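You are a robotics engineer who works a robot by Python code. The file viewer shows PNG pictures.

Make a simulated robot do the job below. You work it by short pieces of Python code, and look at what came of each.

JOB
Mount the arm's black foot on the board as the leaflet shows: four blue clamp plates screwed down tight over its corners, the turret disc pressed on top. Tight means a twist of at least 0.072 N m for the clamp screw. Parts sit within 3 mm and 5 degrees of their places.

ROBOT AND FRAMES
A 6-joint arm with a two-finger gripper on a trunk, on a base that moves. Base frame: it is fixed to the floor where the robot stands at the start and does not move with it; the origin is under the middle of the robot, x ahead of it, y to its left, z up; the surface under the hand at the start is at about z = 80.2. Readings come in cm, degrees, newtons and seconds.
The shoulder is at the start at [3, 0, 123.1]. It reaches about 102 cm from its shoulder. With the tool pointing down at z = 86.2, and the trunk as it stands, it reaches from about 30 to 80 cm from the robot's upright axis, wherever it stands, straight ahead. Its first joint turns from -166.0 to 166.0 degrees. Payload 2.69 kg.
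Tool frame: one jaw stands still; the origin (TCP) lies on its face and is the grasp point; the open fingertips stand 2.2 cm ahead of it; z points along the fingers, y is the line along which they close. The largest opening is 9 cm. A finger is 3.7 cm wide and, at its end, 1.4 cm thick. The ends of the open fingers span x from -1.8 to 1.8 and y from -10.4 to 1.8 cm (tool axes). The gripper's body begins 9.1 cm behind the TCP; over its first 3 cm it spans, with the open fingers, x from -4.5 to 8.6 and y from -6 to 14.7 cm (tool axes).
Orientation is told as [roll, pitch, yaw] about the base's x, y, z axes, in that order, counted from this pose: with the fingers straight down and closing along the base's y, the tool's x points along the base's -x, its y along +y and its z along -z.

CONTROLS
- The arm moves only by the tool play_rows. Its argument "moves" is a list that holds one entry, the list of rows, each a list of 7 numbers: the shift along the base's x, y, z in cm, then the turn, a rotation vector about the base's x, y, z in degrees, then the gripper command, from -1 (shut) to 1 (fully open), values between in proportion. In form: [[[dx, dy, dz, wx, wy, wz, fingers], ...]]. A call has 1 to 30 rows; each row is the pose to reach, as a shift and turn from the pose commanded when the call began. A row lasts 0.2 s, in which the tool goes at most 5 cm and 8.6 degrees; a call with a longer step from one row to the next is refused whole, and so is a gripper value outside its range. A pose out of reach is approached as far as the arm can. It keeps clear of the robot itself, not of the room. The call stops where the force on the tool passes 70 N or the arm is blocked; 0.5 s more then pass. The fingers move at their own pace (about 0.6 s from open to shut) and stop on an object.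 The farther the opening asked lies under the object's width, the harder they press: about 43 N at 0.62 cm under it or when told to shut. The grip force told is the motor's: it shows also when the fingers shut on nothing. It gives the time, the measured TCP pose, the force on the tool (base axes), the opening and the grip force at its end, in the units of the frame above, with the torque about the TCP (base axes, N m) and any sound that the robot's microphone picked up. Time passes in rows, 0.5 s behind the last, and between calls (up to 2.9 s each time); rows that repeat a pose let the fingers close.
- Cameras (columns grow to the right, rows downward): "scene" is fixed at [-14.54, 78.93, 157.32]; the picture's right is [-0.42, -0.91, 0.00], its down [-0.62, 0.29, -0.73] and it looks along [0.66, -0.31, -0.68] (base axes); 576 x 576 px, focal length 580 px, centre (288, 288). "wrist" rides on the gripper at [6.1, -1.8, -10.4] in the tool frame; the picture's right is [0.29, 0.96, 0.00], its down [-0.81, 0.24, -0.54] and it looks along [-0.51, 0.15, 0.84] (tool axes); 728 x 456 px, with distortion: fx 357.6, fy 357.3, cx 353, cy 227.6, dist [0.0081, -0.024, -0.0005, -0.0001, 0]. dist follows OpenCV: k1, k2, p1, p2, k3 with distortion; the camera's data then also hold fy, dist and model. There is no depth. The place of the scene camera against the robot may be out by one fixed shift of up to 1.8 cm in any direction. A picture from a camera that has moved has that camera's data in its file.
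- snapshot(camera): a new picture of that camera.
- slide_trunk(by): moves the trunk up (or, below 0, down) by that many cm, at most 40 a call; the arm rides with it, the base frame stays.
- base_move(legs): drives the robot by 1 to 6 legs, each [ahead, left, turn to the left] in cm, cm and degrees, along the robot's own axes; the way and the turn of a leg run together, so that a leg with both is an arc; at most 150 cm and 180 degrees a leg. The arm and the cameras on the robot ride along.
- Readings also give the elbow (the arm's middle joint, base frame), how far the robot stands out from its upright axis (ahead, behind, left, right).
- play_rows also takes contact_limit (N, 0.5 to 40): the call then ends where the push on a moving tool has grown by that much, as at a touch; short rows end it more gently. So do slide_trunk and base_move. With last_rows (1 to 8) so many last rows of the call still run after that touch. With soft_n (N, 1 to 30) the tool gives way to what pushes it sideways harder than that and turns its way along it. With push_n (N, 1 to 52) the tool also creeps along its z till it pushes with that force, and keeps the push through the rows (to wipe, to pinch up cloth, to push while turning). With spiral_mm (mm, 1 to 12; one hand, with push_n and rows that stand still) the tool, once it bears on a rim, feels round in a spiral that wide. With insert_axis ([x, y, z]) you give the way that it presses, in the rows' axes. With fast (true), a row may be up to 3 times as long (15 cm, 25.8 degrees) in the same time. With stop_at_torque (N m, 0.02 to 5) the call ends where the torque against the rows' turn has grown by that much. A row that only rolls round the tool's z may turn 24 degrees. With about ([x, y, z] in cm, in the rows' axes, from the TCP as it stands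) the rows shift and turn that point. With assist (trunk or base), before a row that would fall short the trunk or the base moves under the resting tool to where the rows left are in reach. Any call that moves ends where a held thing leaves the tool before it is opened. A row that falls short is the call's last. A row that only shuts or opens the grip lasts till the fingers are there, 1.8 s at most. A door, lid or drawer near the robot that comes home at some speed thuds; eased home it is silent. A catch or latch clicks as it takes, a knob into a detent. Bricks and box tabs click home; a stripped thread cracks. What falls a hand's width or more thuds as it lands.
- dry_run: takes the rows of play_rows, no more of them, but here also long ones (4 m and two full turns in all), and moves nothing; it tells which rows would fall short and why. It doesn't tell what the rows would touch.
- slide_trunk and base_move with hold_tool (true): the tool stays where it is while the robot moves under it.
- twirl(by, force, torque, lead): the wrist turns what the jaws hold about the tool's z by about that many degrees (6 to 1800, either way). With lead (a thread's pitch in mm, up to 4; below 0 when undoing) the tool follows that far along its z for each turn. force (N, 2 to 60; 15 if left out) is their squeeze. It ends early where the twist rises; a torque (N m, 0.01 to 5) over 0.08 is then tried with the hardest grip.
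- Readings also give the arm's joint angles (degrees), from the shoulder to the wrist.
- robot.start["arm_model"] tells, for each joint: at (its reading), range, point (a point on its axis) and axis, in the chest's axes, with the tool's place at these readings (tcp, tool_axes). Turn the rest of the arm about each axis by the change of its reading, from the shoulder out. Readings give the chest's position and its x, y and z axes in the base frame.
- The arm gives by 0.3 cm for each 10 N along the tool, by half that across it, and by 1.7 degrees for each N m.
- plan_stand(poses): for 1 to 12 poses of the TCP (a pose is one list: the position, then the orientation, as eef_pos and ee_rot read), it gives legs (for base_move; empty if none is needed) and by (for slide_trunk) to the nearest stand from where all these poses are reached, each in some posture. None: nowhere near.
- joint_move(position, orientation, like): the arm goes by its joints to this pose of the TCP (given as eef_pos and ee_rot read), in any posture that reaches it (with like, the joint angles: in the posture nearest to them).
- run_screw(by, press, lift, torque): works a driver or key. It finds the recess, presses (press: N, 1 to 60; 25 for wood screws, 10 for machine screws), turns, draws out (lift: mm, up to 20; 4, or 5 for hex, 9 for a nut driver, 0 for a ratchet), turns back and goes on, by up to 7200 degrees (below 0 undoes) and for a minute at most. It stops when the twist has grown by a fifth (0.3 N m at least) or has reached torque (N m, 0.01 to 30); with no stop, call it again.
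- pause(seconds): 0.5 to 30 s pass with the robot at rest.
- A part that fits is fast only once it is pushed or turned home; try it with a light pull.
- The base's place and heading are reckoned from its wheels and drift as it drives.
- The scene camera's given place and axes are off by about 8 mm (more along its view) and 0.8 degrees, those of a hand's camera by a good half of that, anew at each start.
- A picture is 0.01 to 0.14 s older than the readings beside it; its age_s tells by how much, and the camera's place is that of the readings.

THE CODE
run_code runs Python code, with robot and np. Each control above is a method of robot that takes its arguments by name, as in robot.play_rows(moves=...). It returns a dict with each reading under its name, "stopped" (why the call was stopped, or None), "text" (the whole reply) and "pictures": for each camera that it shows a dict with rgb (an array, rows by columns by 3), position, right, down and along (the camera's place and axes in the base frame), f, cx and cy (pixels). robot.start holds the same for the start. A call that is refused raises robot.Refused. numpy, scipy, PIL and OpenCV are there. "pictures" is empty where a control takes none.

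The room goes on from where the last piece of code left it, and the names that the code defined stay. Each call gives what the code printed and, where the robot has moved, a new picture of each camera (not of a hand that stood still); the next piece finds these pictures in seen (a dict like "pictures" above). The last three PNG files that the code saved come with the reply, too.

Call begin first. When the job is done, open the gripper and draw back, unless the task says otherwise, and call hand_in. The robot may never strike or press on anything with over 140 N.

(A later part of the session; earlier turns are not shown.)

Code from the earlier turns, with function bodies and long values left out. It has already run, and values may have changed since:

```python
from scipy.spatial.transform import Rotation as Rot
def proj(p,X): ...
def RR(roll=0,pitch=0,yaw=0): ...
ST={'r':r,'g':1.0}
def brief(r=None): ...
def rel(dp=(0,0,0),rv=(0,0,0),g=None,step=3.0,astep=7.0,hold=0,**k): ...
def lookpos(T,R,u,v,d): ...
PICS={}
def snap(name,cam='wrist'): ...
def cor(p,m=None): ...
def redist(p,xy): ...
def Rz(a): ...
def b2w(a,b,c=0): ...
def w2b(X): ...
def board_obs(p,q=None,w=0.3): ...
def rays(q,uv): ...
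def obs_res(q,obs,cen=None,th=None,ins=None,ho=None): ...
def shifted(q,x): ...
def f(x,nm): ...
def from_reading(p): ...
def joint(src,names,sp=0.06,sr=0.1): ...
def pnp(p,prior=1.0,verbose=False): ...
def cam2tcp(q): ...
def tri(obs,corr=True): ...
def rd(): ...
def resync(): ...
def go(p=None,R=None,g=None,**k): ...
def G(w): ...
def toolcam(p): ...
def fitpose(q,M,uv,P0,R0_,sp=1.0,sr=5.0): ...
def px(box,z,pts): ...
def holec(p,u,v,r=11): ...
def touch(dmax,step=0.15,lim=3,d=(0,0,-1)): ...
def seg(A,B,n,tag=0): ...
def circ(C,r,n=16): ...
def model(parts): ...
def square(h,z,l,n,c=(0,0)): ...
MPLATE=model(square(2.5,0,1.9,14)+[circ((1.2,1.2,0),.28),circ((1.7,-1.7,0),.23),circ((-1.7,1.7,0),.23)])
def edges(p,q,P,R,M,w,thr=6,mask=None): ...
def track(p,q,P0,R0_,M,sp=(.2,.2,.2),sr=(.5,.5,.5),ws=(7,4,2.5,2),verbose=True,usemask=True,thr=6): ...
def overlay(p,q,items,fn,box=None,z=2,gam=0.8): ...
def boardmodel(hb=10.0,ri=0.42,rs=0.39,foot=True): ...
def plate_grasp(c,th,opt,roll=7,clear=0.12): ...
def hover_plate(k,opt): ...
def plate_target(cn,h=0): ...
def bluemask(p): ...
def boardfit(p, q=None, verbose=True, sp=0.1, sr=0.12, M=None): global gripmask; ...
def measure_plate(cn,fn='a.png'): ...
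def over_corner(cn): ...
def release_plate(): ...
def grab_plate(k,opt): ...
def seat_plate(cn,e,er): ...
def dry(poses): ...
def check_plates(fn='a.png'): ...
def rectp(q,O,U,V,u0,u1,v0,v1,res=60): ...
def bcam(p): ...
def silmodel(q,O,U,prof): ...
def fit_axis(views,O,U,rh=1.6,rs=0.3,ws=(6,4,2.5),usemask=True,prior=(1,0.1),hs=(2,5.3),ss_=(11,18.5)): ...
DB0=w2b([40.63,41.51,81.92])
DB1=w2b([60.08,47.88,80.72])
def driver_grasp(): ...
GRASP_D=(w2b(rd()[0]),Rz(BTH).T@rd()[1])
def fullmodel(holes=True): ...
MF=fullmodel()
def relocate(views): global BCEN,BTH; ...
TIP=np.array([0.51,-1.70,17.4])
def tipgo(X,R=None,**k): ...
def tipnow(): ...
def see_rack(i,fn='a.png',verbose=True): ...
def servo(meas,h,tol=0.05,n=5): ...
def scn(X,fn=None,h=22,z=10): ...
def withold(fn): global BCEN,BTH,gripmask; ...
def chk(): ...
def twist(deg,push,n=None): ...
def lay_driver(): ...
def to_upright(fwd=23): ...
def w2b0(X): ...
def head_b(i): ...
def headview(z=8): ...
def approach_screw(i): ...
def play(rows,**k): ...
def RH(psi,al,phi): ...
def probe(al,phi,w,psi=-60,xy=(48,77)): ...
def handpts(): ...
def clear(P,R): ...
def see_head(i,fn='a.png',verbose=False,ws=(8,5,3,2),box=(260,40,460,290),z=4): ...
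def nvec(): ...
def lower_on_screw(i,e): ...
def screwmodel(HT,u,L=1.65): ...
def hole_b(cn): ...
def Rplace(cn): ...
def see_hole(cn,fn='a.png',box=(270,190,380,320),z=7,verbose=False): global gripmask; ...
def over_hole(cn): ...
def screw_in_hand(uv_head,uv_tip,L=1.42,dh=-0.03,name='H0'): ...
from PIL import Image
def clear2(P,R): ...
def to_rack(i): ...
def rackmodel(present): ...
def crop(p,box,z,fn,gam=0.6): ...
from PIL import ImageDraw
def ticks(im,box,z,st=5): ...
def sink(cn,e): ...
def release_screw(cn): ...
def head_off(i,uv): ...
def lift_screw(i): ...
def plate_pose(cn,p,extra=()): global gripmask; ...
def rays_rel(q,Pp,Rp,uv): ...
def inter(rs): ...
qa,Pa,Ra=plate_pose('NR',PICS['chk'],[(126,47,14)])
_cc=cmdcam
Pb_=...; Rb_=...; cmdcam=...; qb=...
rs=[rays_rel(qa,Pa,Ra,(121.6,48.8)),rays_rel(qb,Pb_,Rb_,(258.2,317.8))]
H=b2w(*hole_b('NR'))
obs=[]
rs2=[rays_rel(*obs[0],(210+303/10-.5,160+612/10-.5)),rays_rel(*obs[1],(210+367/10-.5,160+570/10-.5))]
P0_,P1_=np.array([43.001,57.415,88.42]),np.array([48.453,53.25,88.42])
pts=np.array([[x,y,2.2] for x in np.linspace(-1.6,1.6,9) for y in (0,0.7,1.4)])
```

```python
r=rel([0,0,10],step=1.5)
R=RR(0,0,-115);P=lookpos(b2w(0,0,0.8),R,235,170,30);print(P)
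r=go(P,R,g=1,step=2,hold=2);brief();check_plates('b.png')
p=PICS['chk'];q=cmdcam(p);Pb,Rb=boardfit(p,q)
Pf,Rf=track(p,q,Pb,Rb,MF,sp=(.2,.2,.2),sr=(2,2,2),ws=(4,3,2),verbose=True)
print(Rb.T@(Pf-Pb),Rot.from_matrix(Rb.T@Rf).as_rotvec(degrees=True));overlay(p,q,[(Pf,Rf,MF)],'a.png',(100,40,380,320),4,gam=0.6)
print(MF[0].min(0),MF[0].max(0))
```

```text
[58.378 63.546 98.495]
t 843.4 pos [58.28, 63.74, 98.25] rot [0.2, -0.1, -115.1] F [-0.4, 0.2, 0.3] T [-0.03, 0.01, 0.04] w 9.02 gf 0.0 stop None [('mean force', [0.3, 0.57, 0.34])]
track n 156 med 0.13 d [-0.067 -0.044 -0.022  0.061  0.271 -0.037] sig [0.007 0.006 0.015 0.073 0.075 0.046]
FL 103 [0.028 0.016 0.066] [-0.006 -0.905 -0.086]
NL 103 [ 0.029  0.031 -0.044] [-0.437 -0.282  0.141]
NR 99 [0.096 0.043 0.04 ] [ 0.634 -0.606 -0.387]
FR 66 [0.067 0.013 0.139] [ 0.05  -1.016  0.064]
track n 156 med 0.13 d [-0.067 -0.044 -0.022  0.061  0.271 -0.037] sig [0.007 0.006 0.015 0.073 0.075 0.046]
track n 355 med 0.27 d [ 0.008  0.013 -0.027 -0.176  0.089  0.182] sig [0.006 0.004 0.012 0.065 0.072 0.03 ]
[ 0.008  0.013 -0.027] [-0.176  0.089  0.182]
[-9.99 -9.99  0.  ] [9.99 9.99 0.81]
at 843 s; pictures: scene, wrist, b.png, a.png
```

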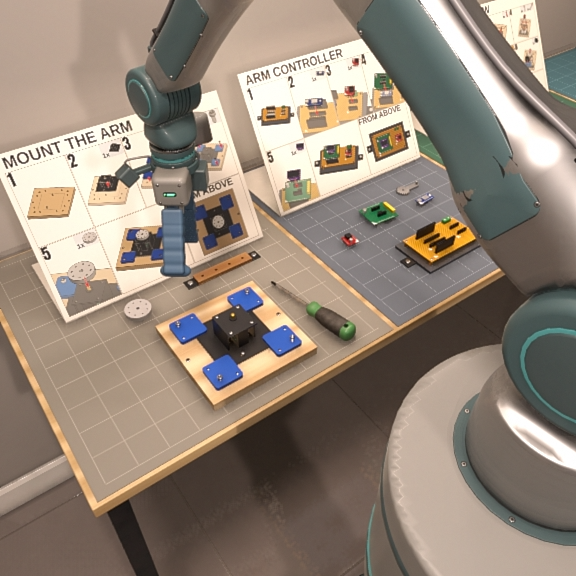

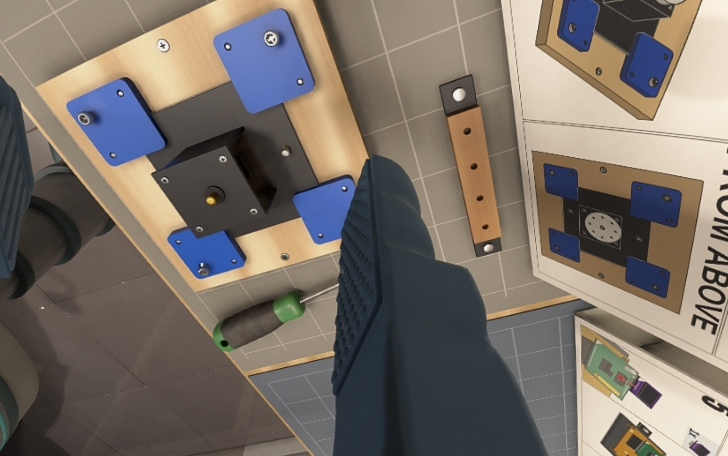

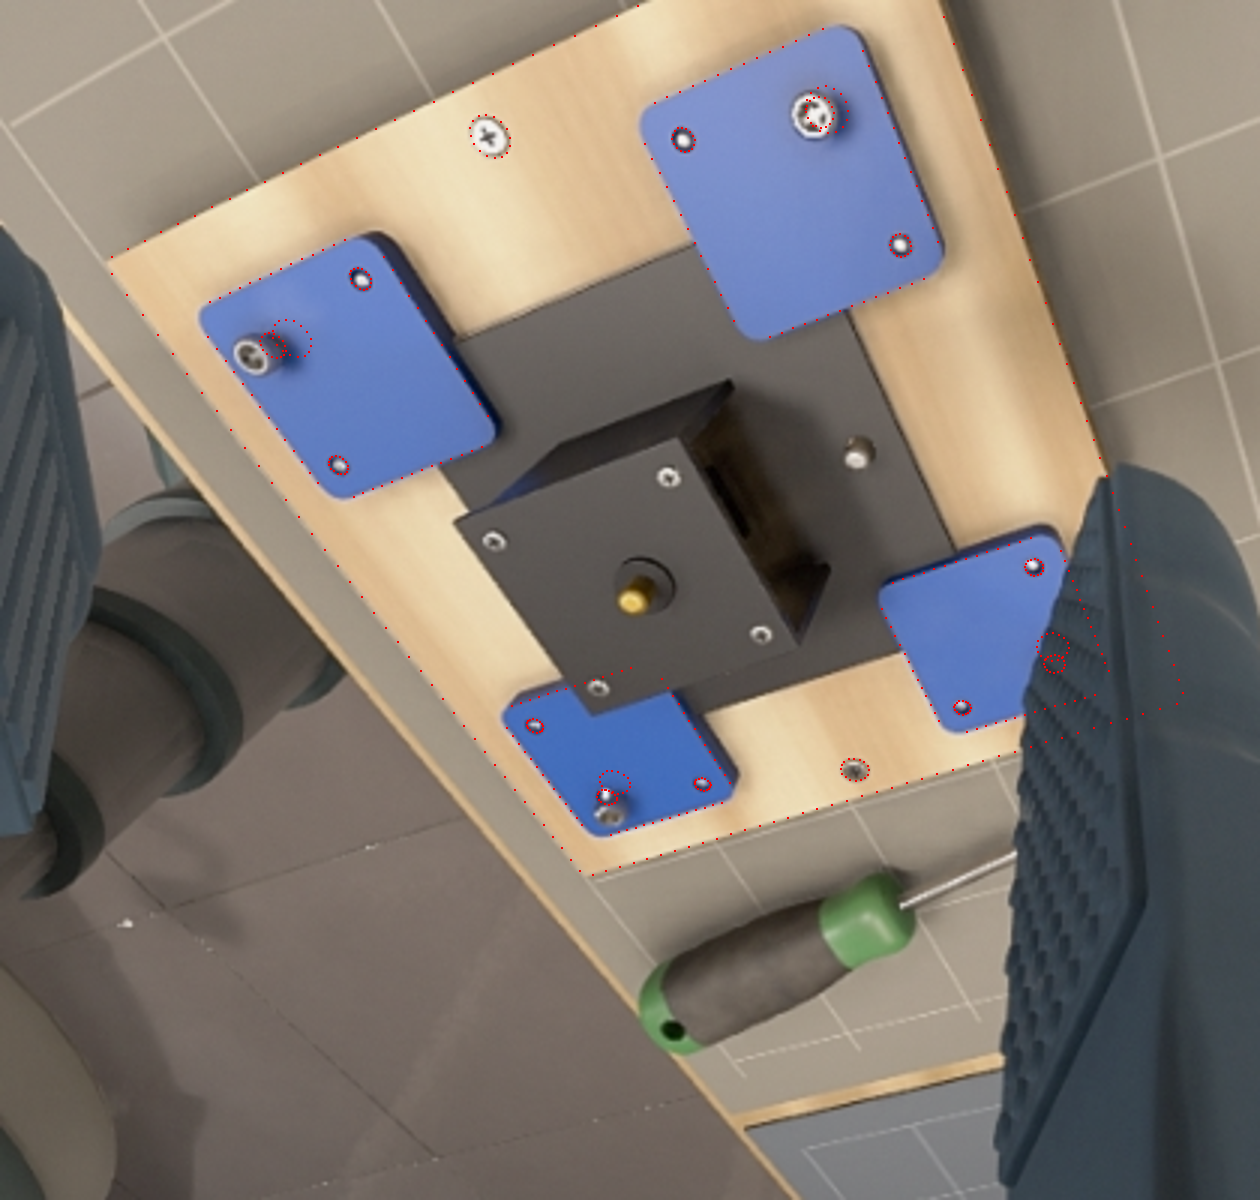

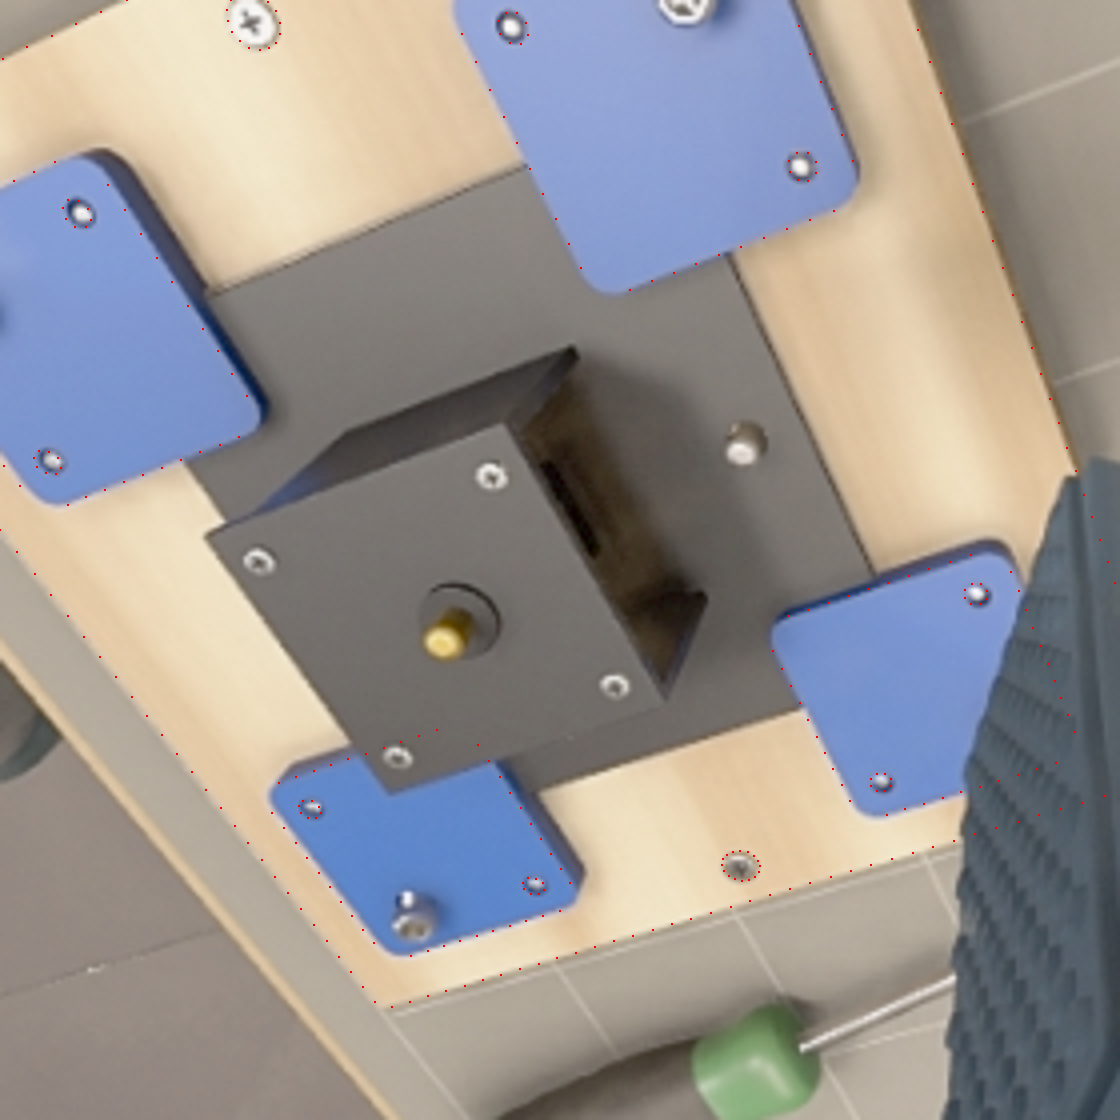

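```python
R=RR(0,0,-116);H=b2w(*hole_b('NR'));dl=R[:,1]
def see_pad(fn='a.png',extra=((318,205,22),)):
    p=snap('pp');q,Pp,Rp=plate_pose('NR',p,extra);Pt,Rt=cam2tcp(q);Hh=Pp+Rp@np.array([1.2,1.2,0])
    e=Rt.T@(Hh-Pt);print('hole in tool frame',e);overlay(p,q,[(Pp,Rp,MPLATE)],fn,(260,130,380,260),7,gam=0.7);return e
P=H+dl*1.3+[0,0,2.4]
r=go([P[0],P[1],98.5],R,g=G(3.5),step=2)
r=go(P+[0,0,1.5],R,step=0.8,contact_limit=3,hold=2);brief()
e=see_pad()
```

```text
t 851.3 pos [44.35, 51.39, 86.5] rot [-0.1, 0.0, -115.9] F [0.2, -0.1, 0.6] T [-0.04, 0.01, -0.01] w 3.54 gf 0.1 stop None [('mean force', [0.02, -0.05, 0.03])]
track n 91 med 0.21 d [-0.046  0.052 -0.01  -0.051  0.024 -0.06 ] sig [0.004 0.004 0.015 0.143 0.144 0.111]
hole in tool frame [-0.131 -1.249  3.887]
at 851 s; pictures: scene, wrist, a.png
```

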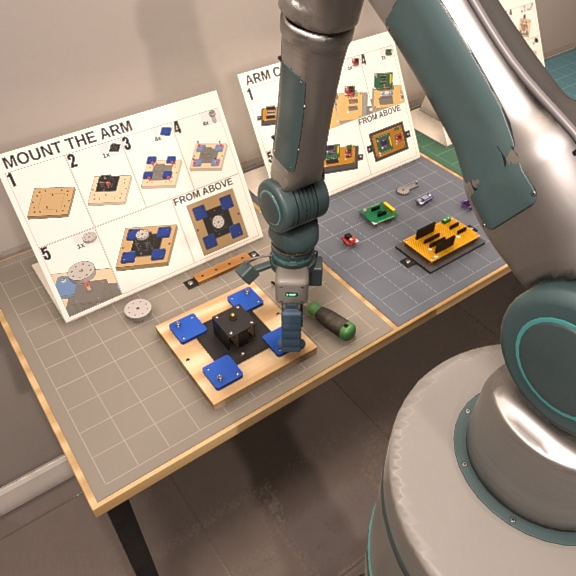

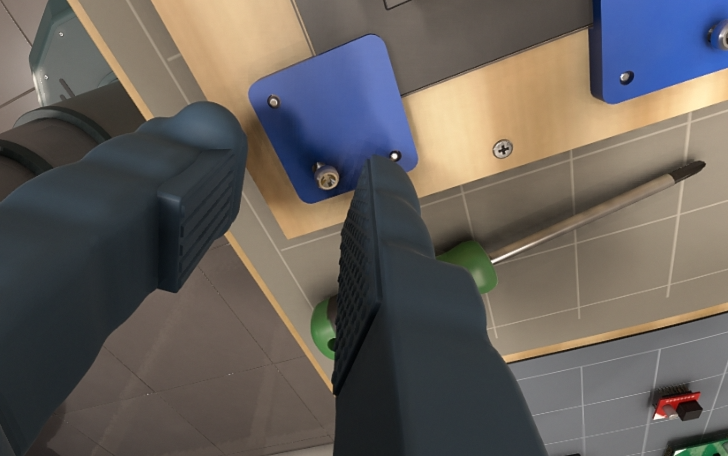

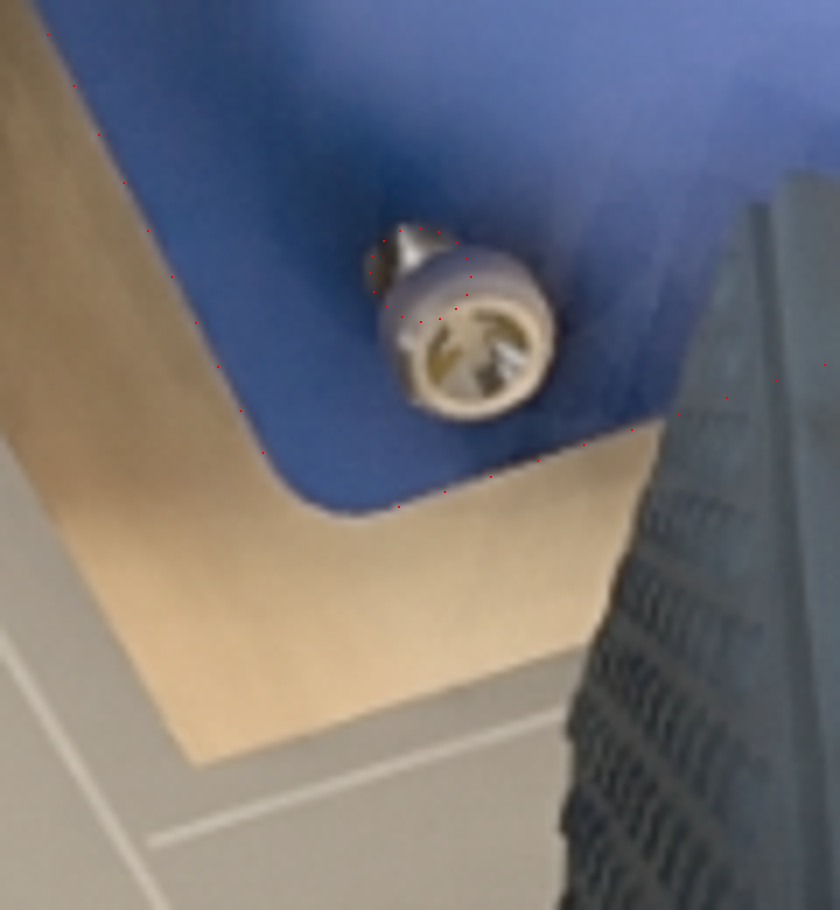

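```python
r=rel([0,0,-1.5],step=0.2,contact_limit=2,hold=1);brief();e=see_pad('c.png',extra=((335,190,22),))
r=rel(-dl*(-e[1]-0.7),step=0.08,contact_limit=2,hold=2);brief();e=see_pad('b.png',extra=((335,190,22),))
r=rel(-dl*(-e[1]-0.55),step=0.03,contact_limit=2,hold=2);brief();e=see_pad('a.png',extra=((335,190,22),))
```

```text
t 853.3 pos [44.3, 51.15, 85.11] rot [-0.1, 0.0, -115.9] F [0.8, 0.3, 0.7] T [0.0, 0.0, 0.0] w 3.54 gf 0.0 stop None []
track n 74 med 0.15 d [-0.02   0.032  0.034 -0.028  0.054 -0.162] sig [0.003 0.004 0.014 0.14  0.147 0.102]
hole in tool frame [-0.028 -1.335  2.393]
t 855.5 pos [43.64, 51.63, 85.09] rot [-0.1, 0.0, -115.9] F [0.7, -0.4, 0.0] T [-0.02, -0.02, 0.0] w 3.54 gf 0.1 stop None [('mean force', [-0.01, -0.06, 0.08])]
track n 79 med 0.17 d [-0.016  0.067 -0.    -0.047  0.066 -0.079] sig [0.003 0.004 0.012 0.137 0.14  0.092]
hole in tool frame [-0.116 -0.606  2.409]
t 856.5 pos [43.6, 51.59, 85.07] rot [-0.1, 0.0, -115.9] F [-0.3, 0.3, 0.7] T [0.03, -0.01, 0.0] w 3.54 gf 0.1 stop None [('mean force', [-0.05, 0.48, -0.48])]
track n 79 med 0.16 d [-0.015  0.037  0.004 -0.049  0.054 -0.076] sig [0.003 0.004 0.012 0.137 0.141 0.093]
hole in tool frame [-0.066 -0.588  2.394]
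at 857 s; pictures: scene, wrist, c.png, b.png, a.png
```

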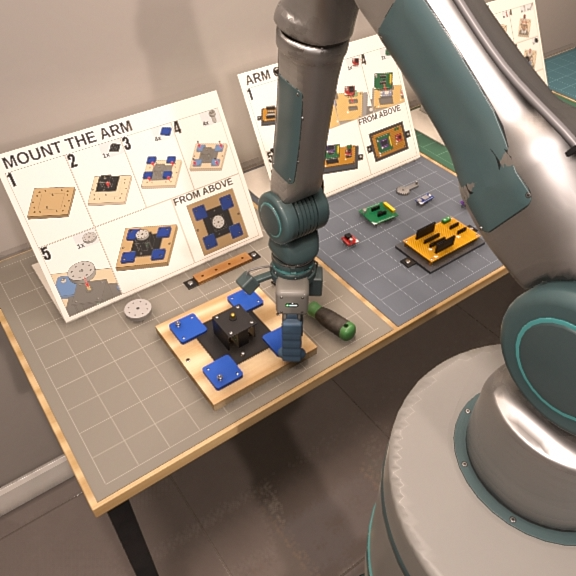

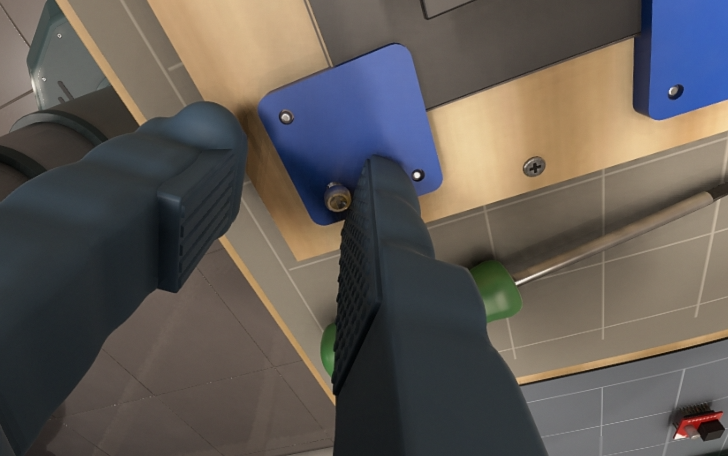

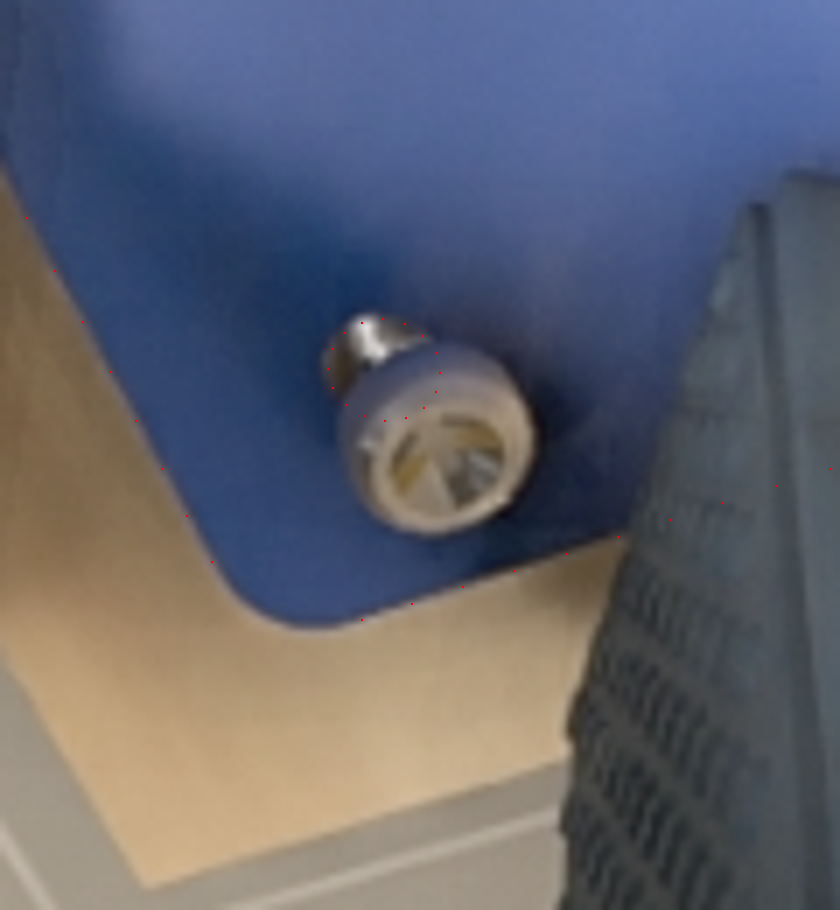

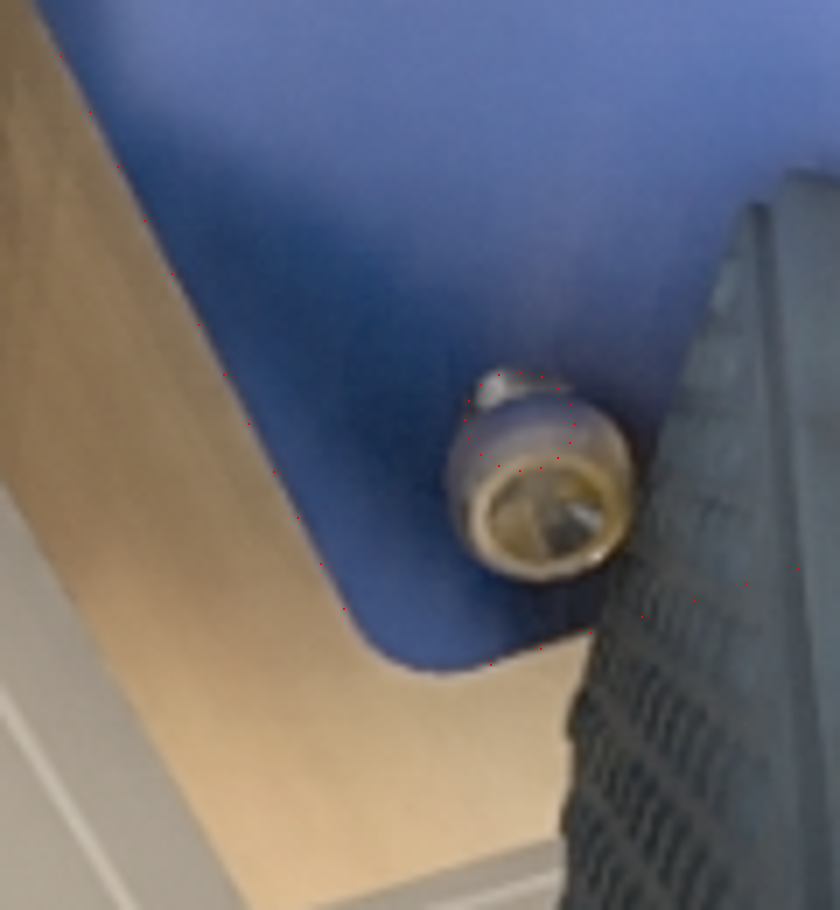

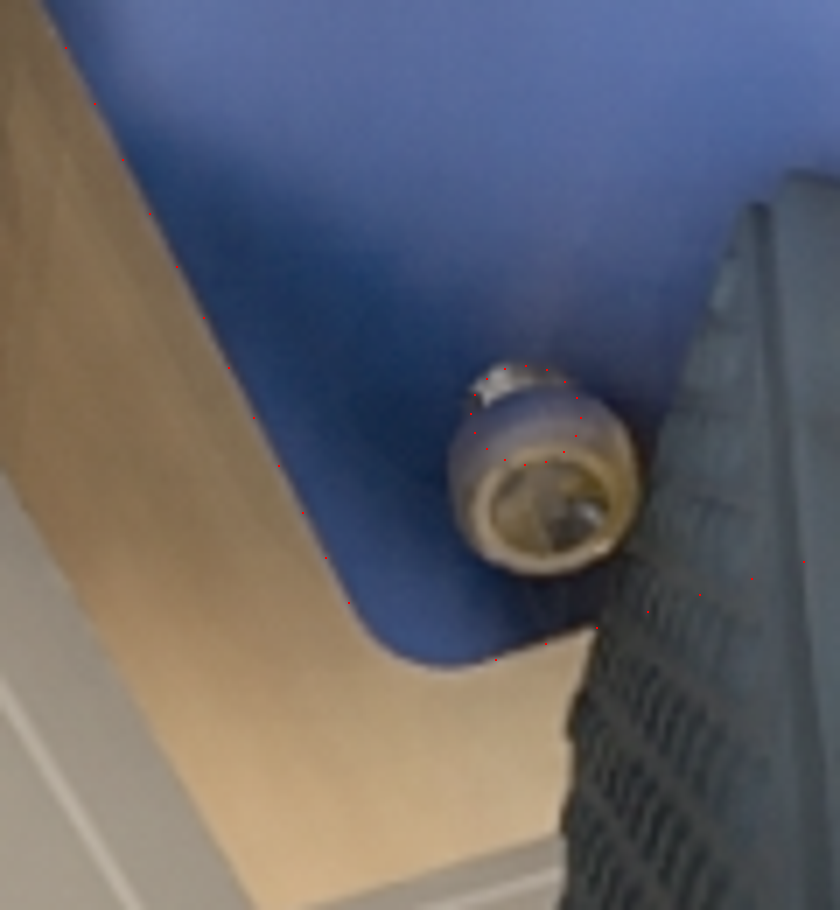

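```python
r=rel(-dl*0.1,step=0.025,contact_limit=2,hold=2);brief();e=see_pad('b.png',extra=((335,190,22),))
if -e[1]>0.44:
    r=rel(-dl*(-e[1]-0.4),step=0.025,contact_limit=2,hold=2);brief();e=see_pad('a.png',extra=((335,190,22),))
```

```text
t 857.9 pos [43.57, 51.56, 85.13] rot [-0.1, 0.0, -115.9] F [-0.4, -0.9, 0.9] T [-0.03, 0.03, -0.01] w 3.54 gf 0.0 stop None [('mean force', [-0.31, 0.05, -0.25])]
track n 78 med 0.17 d [-0.021 -0.017  0.031 -0.051  0.051  0.017] sig [0.003 0.004 0.012 0.137 0.141 0.095]
hole in tool frame [-0.019 -0.56   2.382]
t 859.9 pos [43.49, 51.69, 85.07] rot [-0.1, 0.0, -115.9] F [0.5, -1.0, 0.1] T [-0.02, 0.0, 0.0] w 3.54 gf 0.1 stop None [('mean force', [0.69, -0.38, 0.59])]
track n 79 med 0.18 d [-0.     0.001 -0.01  -0.045  0.066 -0.046] sig [0.003 0.004 0.012 0.137 0.141 0.094]
hole in tool frame [-0.049 -0.427  2.43 ]
at 860 s; pictures: scene, wrist, b.png, a.png
```

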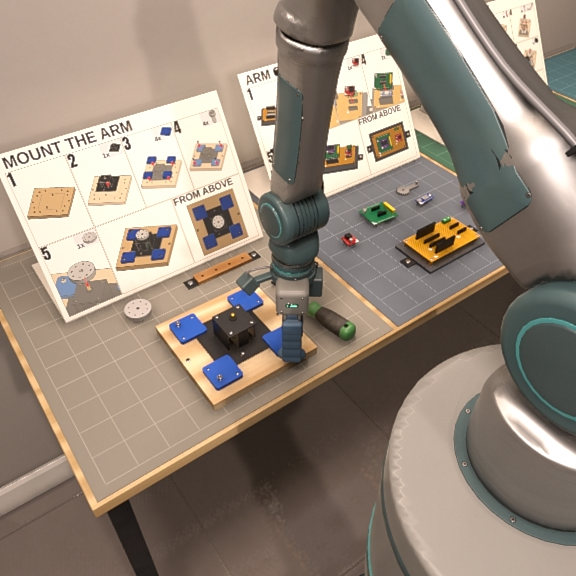

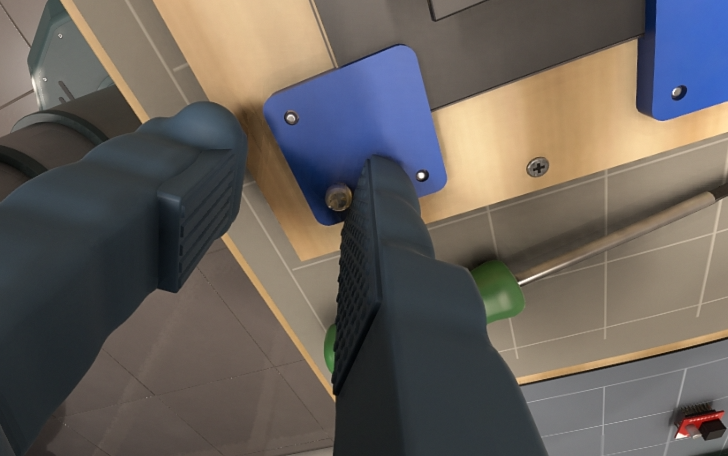

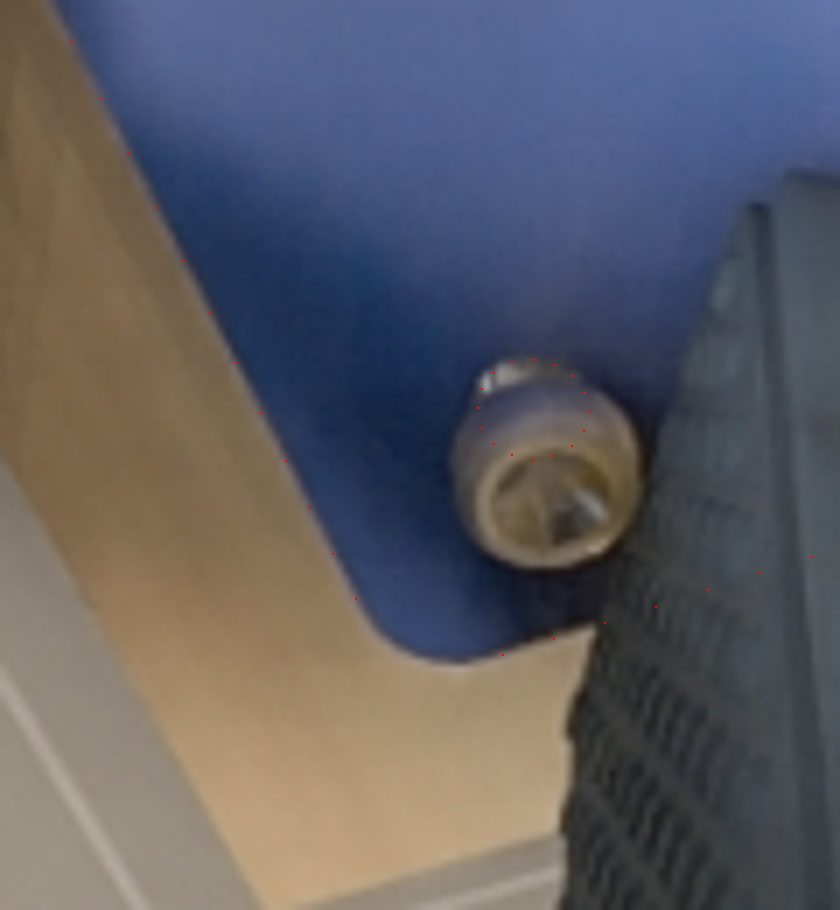

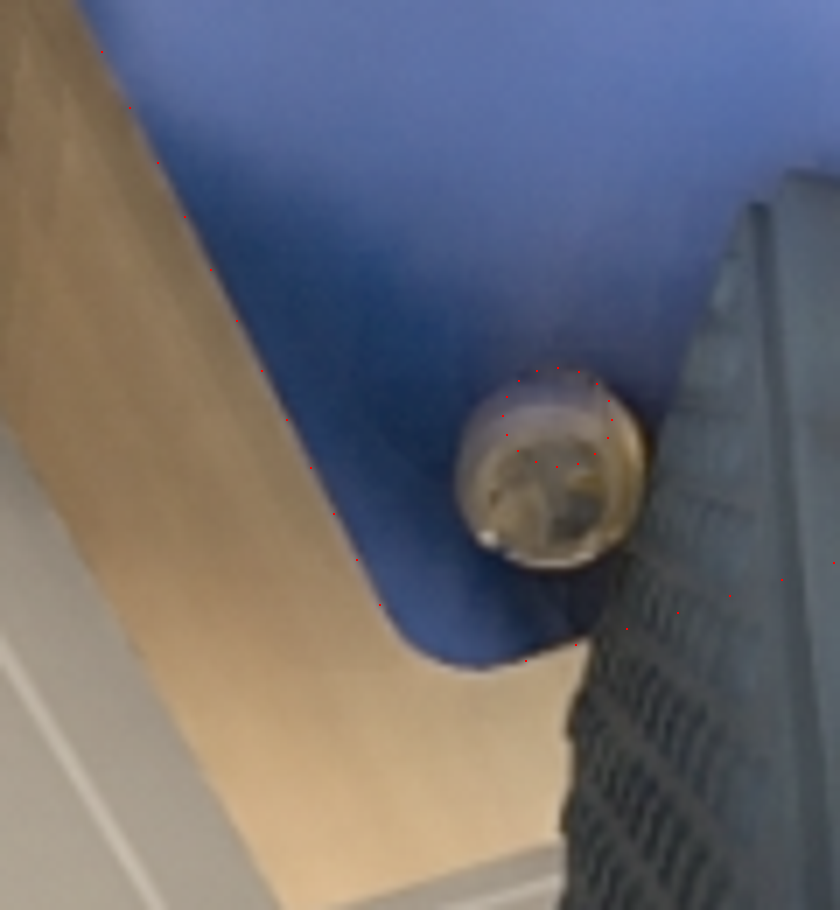

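```python
def on_axis(q,Pp,Rp,uv):
    o,d=rays_rel(q,Pp,Rp,uv);t=-(o[:2]@d[:2])/(d[:2]@d[:2]);return o+t*d
q,Pp,Rp=plate_pose('NR',PICS['pp'],((335,190,22),));print(on_axis(q,Pp,Rp,(338.1,200.5)))
r=rel(dl*0.6,step=0.1,hold=2);brief();e=see_pad('a.png',extra=((325,190,22),))
```

```text
track n 79 med 0.18 d [-0.     0.001 -0.01  -0.045  0.066 -0.046] sig [0.003 0.004 0.012 0.137 0.141 0.094]
[-0.003  0.001  0.853]
t 861.6 pos [43.86, 51.36, 85.02] rot [-0.1, 0.0, -115.9] F [0.2, -0.6, -0.6] T [0.0, -0.01, 0.0] w 3.54 gf 0.1 stop None [('mean force', [0.04, -0.04, 0.03])]
track n 77 med 0.16 d [-0.048 -0.005 -0.003 -0.065  0.047 -0.052] sig [0.003 0.004 0.012 0.136 0.141 0.094]
hole in tool frame [-0.008 -0.903  2.389]
at 862 s; pictures: scene, wrist, a.png
```

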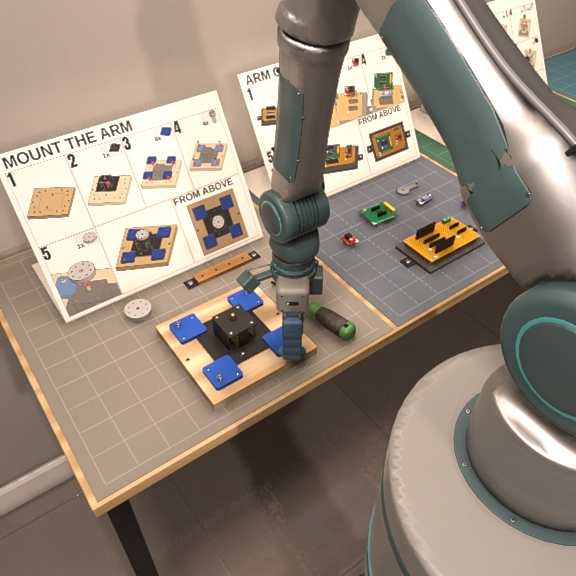

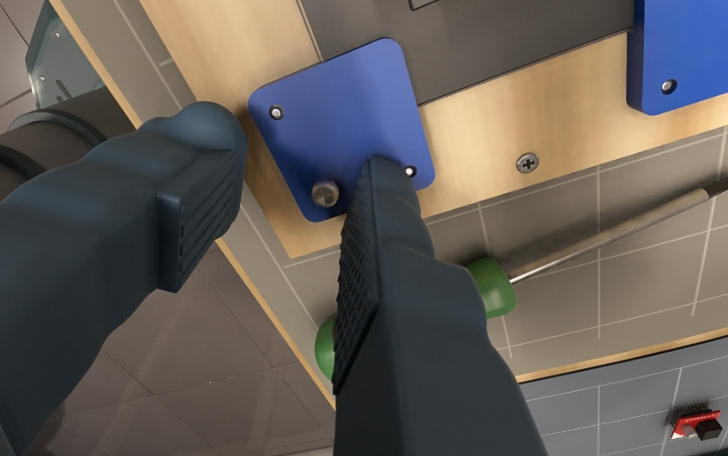

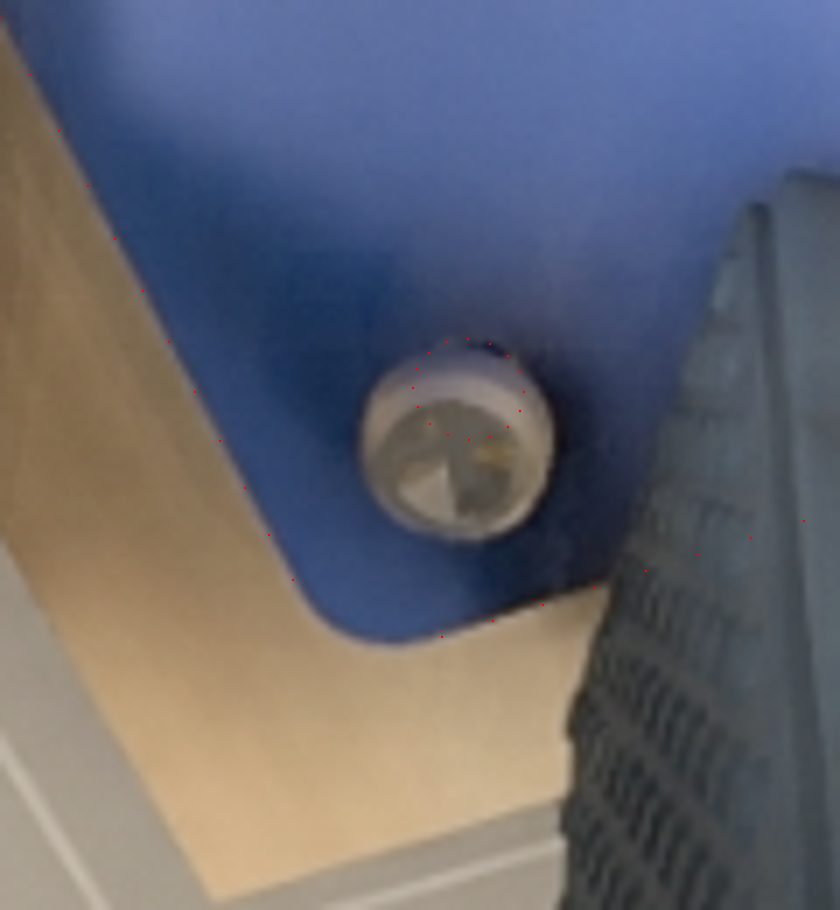

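```python
r=rel([0,0,2],step=0.4);r=rel([0,0,6],g=1,step=1.5)
VW={}
def view_screws(yaw,order,tag):
    R=RR(0,0,yaw)
    for cn in order:
        H=b2w(*hole_b(cn));P=lookpos(H,R,230,150,21.5)
        assert P[2]>90.5,P
        r=go(P,R,step=2.5,astep=7,hold=2)
        p=snap('v_%s_%s'%(cn,tag));q,Pp,Rp=plate_pose(cn,p,[(228,154,16)]);VW[cn,tag]=(p,q,Pp,Rp)
def sheet_screws(tags,fn='a.png'):
    W=Image.new('RGB',(4*400,400*len(tags)));
    for j,tag in enumerate(tags):
        for i,cn in enumerate(('FR','FL','NL','NR')):
            p,q,Pp,Rp=VW[cn,tag];c=proj(q,Pp+Rp@np.array([1.2,1.2,0.4]))[0];bx=(int(c[0])-20,int(c[1])-20,int(c[0])+20,int(c[1])+20)
            im=crop(p,bx,10,None,gam=0.75);d=ImageDraw.Draw(im)
            for z in(0,0.4,0.6,0.8,1.0):
                u=proj(q,Pp+Rp@np.array([1.2,1.2,z]))[0];x,y=(u-np.array(bx[:2])+.5)*10;d.ellipse([x-2,y-2,x+2,y+2],fill=(255,0,0) if z!=0.8 else (0,255,0))
            d.text((2,2),cn+str(bx[:2]),fill=(255,255,0));W.paste(im,(400*i,400*j))
    W.save(fn)
print(lookpos(b2w(*hole_b('NR')),RR(0,0,-115),230,150,21.5))
```

```text
[49.82  51.492 91.429]
at 864 s; pictures: scene, wrist
```

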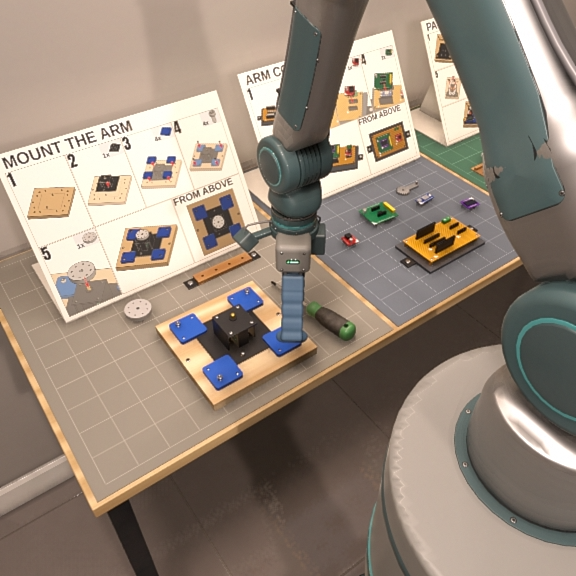

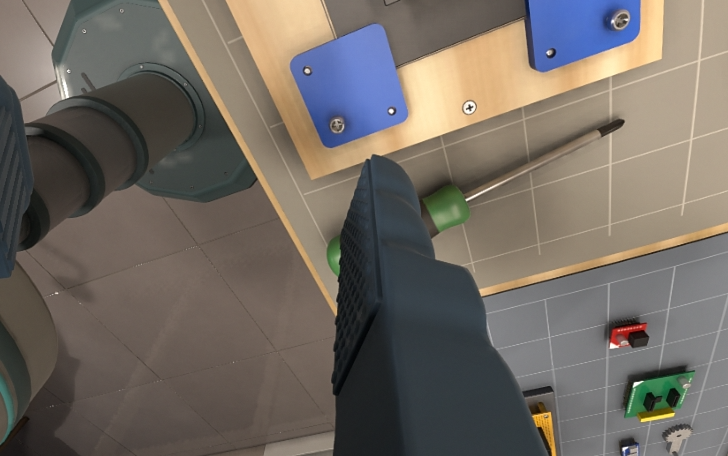

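```python
view_screws(-100,('NR','FR','FL','NL'),'a');view_screws(40,('NL','FL','FR','NR'),'b');sheet_screws('ab');brief()
```

```text
track n 88 med 0.12 d [-0.048  0.035  0.037 -0.044 -0.    -0.052] sig [0.009 0.007 0.024 0.141 0.14  0.132]
track n 88 med 0.11 d [ 0.077  0.018 -0.055 -0.012  0.039  0.048] sig [0.008 0.013 0.026 0.134 0.14  0.125]
track n 91 med 0.27 d [ 0.402  0.369  0.642 -0.102  0.176 -0.077] sig [0.017 0.012 0.031 0.14  0.141 0.167]
track n 88 med 0.13 d [ 0.006 -0.036  0.076 -0.004  0.041 -0.003] sig [0.011 0.01  0.028 0.14  0.138 0.138]
track n 88 med 0.09 d [ 0.036 -0.101  0.024 -0.043  0.015 -0.065] sig [0.005 0.015 0.025 0.13  0.141 0.127]
track n 88 med 0.08 d [ 0.09   0.183  0.044  0.008  0.018 -0.01 ] sig [0.011 0.004 0.023 0.143 0.134 0.116]
track n 88 med 0.09 d [-0.172  0.18   0.008  0.003 -0.011 -0.025] sig [0.004 0.012 0.025 0.136 0.144 0.129]
track n 88 med 0.10 d [-0.161 -0.07   0.063 -0.021  0.049 -0.009] sig [0.016 0.004 0.026 0.142 0.132 0.135]
t 880.9 pos [37.01, 54.97, 91.51] rot [-0.1, 0.0, 40.0] F [-0.4, -0.8, -0.5] T [0.01, 0.02, -0.01] w 9.0 gf 0.0 stop None [('mean force', [-0.04, -0.01, -0.2])]
at 881 s; pictures: scene, wrist, a.png
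```

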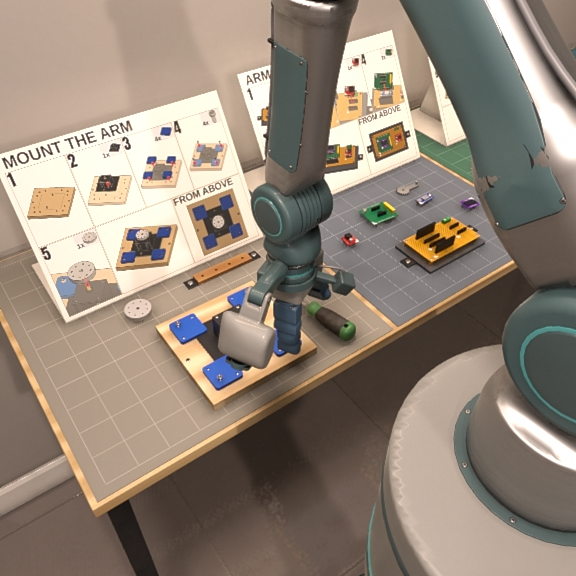

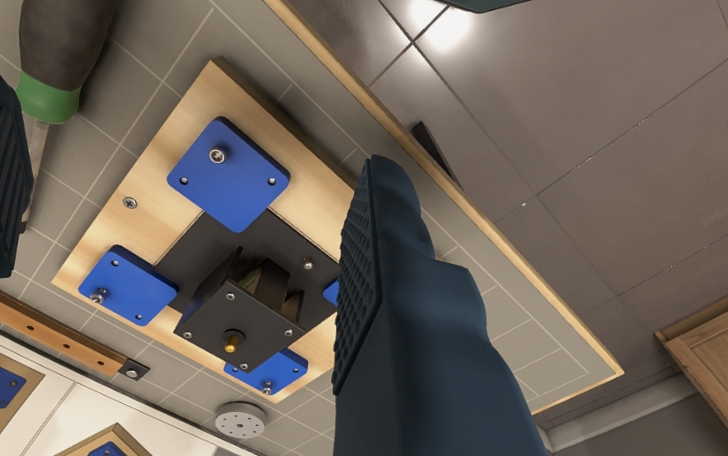

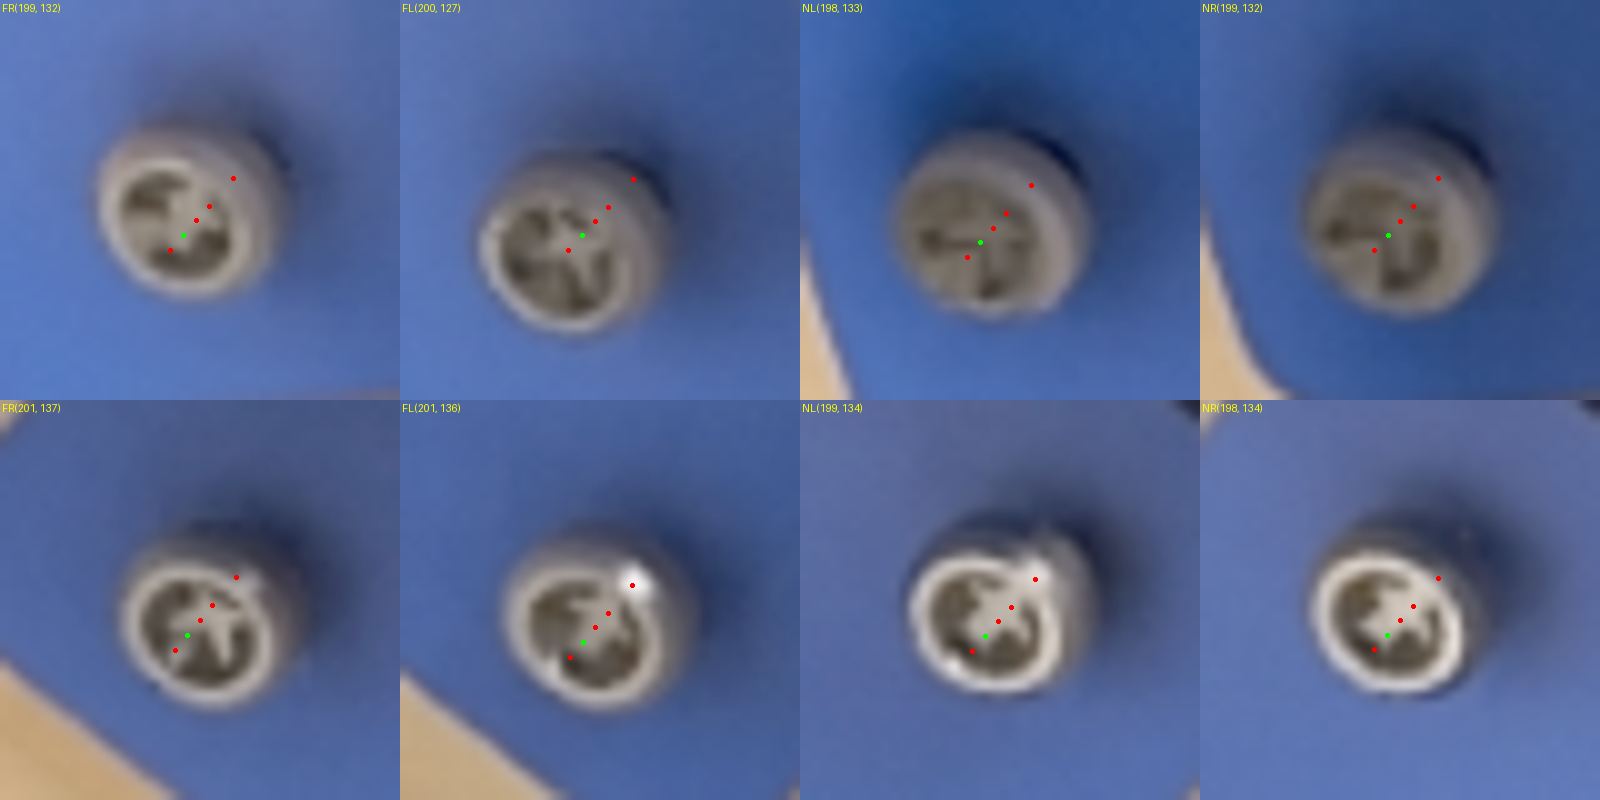

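```python
R=RR(0,0,-100)
for cn in('FR','FL'):
    P=lookpos(b2w(*hole_b(cn)),R,230,150,21.5);print(cn,P,clear(P,R),VW[cn,'a'][0]['tcp'],VW[cn,'a'][0]['age_s'])
s=snap('Snow','scene');a=PICS['S0']['rgb'].astype(float);b=s['rgb'].astype(float)
W=Image.new('RGB',(1152,576));W.paste(Image.fromarray(PICS['S0']['rgb']),(0,0));W.paste(Image.fromarray(np.clip(np.abs(a-b)*3,0,255).astype('uint8')),(576,0));W.save('a.png')
H2={'FR':[(176,226),(200,637)],'FL':[(557,262),(588,638)],'NL':[(967,241),(985,624)],'NR':[(1380,236),(1388,623)]}
for i,cn in enumerate(('FR','FL','NL','NR')):
    rs=[]
    for j,tag in enumerate('ab'):
        p,q,Pp,Rp=VW[cn,tag];c=proj(q,Pp+Rp@np.array([1.2,1.2,0.4]))[0];x,y=H2[cn][j]
        rs.append(rays_rel(q,Pp,Rp,(int(c[0])-20+(x-400*i)/10-.5,int(c[1])-20+(y-400*j)/10-.5)))
    print(cn,inter(rs))
```

```text
FR [63.408 55.913 91.429] leaflet 1.4 tower 10.4 board+plates 10.7 disc 17.0 driver 15.7 mat 13.2 (array([63.54, 56.  , 91.5 ]), array([[ 0.174,  0.985, -0.001],
       [ 0.985, -0.174, -0.003],
       [-0.003,  0.   , -1.   ]])) 0.035
FL [60.754 69.656 91.429] leaflet 1.3 tower 10.3 board+plates 10.7 disc 12.3 driver 24.9 mat 13.2 (array([60.8, 69.6, 91.4]), array([[ 0.174,  0.985,  0.002],
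       [ 0.985, -0.174,  0.001],
       [ 0.002,  0.002, -1.   ]])) 0.025
Traceback (most recent call last):
  File "code151", line 6, in <module>
    W=Image.new('RGB',(1152,576));W.paste(Image.fromarray(PICS['S0']['rgb']),(0,0));W.paste(Image.fromarray(np.clip(np.abs(a-b)*3,0,255).astype('uint8')),(576,0));W.save('a.png')
                                                                                                                           ~^~
ValueError: operands could not be broadcast together with shapes (456,728,3) (576,576,3)
at 881 s; pictures: none, as the robot has not moved
```

```python
a=robot.start['pictures']['scene']['rgb'];b=PICS['Snow']['rgb']
W=Image.new('RGB',(1152,576));W.paste(Image.fromarray(a),(0,0));W.paste(Image.fromarray(np.clip(np.abs(a.astype(float)-b)*3,0,255).astype('uint8')),(576,0));W.save('a.png')
H2={'FR':[(176,226),(200,637)],'FL':[(557,262),(588,638)],'NL':[(967,241),(985,624)],'NR':[(1380,236),(1388,623)]}
for i,cn in enumerate(('FR','FL','NL','NR')):
    rs=[]
    for j,tag in enumerate('ab'):
        p,q,Pp,Rp=VW[cn,tag];c=proj(q,Pp+Rp@np.array([1.2,1.2,0.4]))[0];x,y=H2[cn][j]
        rs.append(rays_rel(q,Pp,Rp,(int(c[0])-20+(x-400*i)/10-.5,int(c[1])-20+(y-400*j)/10-.5)))
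    print(cn,inter(rs))
p,q,Pp,Rp=VW['FL','a'];overlay(p,q,[(Pp,Rp,MPLATE)],'b.png',(120,60,320,260),4,gam=0.7)
print(DB0,DB1,GRASP_D,TIP)
```

```text
FR (array([-0.03 ,  0.048,  0.791]), [np.float64(0.0010572569489813713), np.float64(0.0010572569489807968)])
FL (array([-0.102, -0.03 ,  0.944]), [np.float64(0.03666567882968418), np.float64(0.0366656788296836)])
NL (array([-0.061, -0.015,  0.792]), [np.float64(0.027455945402174785), np.float64(0.027455945402173852)])
NR (array([-0.048, -0.022,  0.775]), [np.float64(0.014502275322204494), np.float64(0.014502275322204149)])
[-11.393 -16.444  -0.041] [  8.918 -13.931  -1.241] (array([ -8.664, -14.389,   0.405]), array([[-0.054, -0.124,  0.991],
       [-0.008,  0.992,  0.123],
       [-0.999, -0.001, -0.054]])) [ 0.51 -1.7  17.4 ]
at 881 s; pictures: a.png, b.png
```

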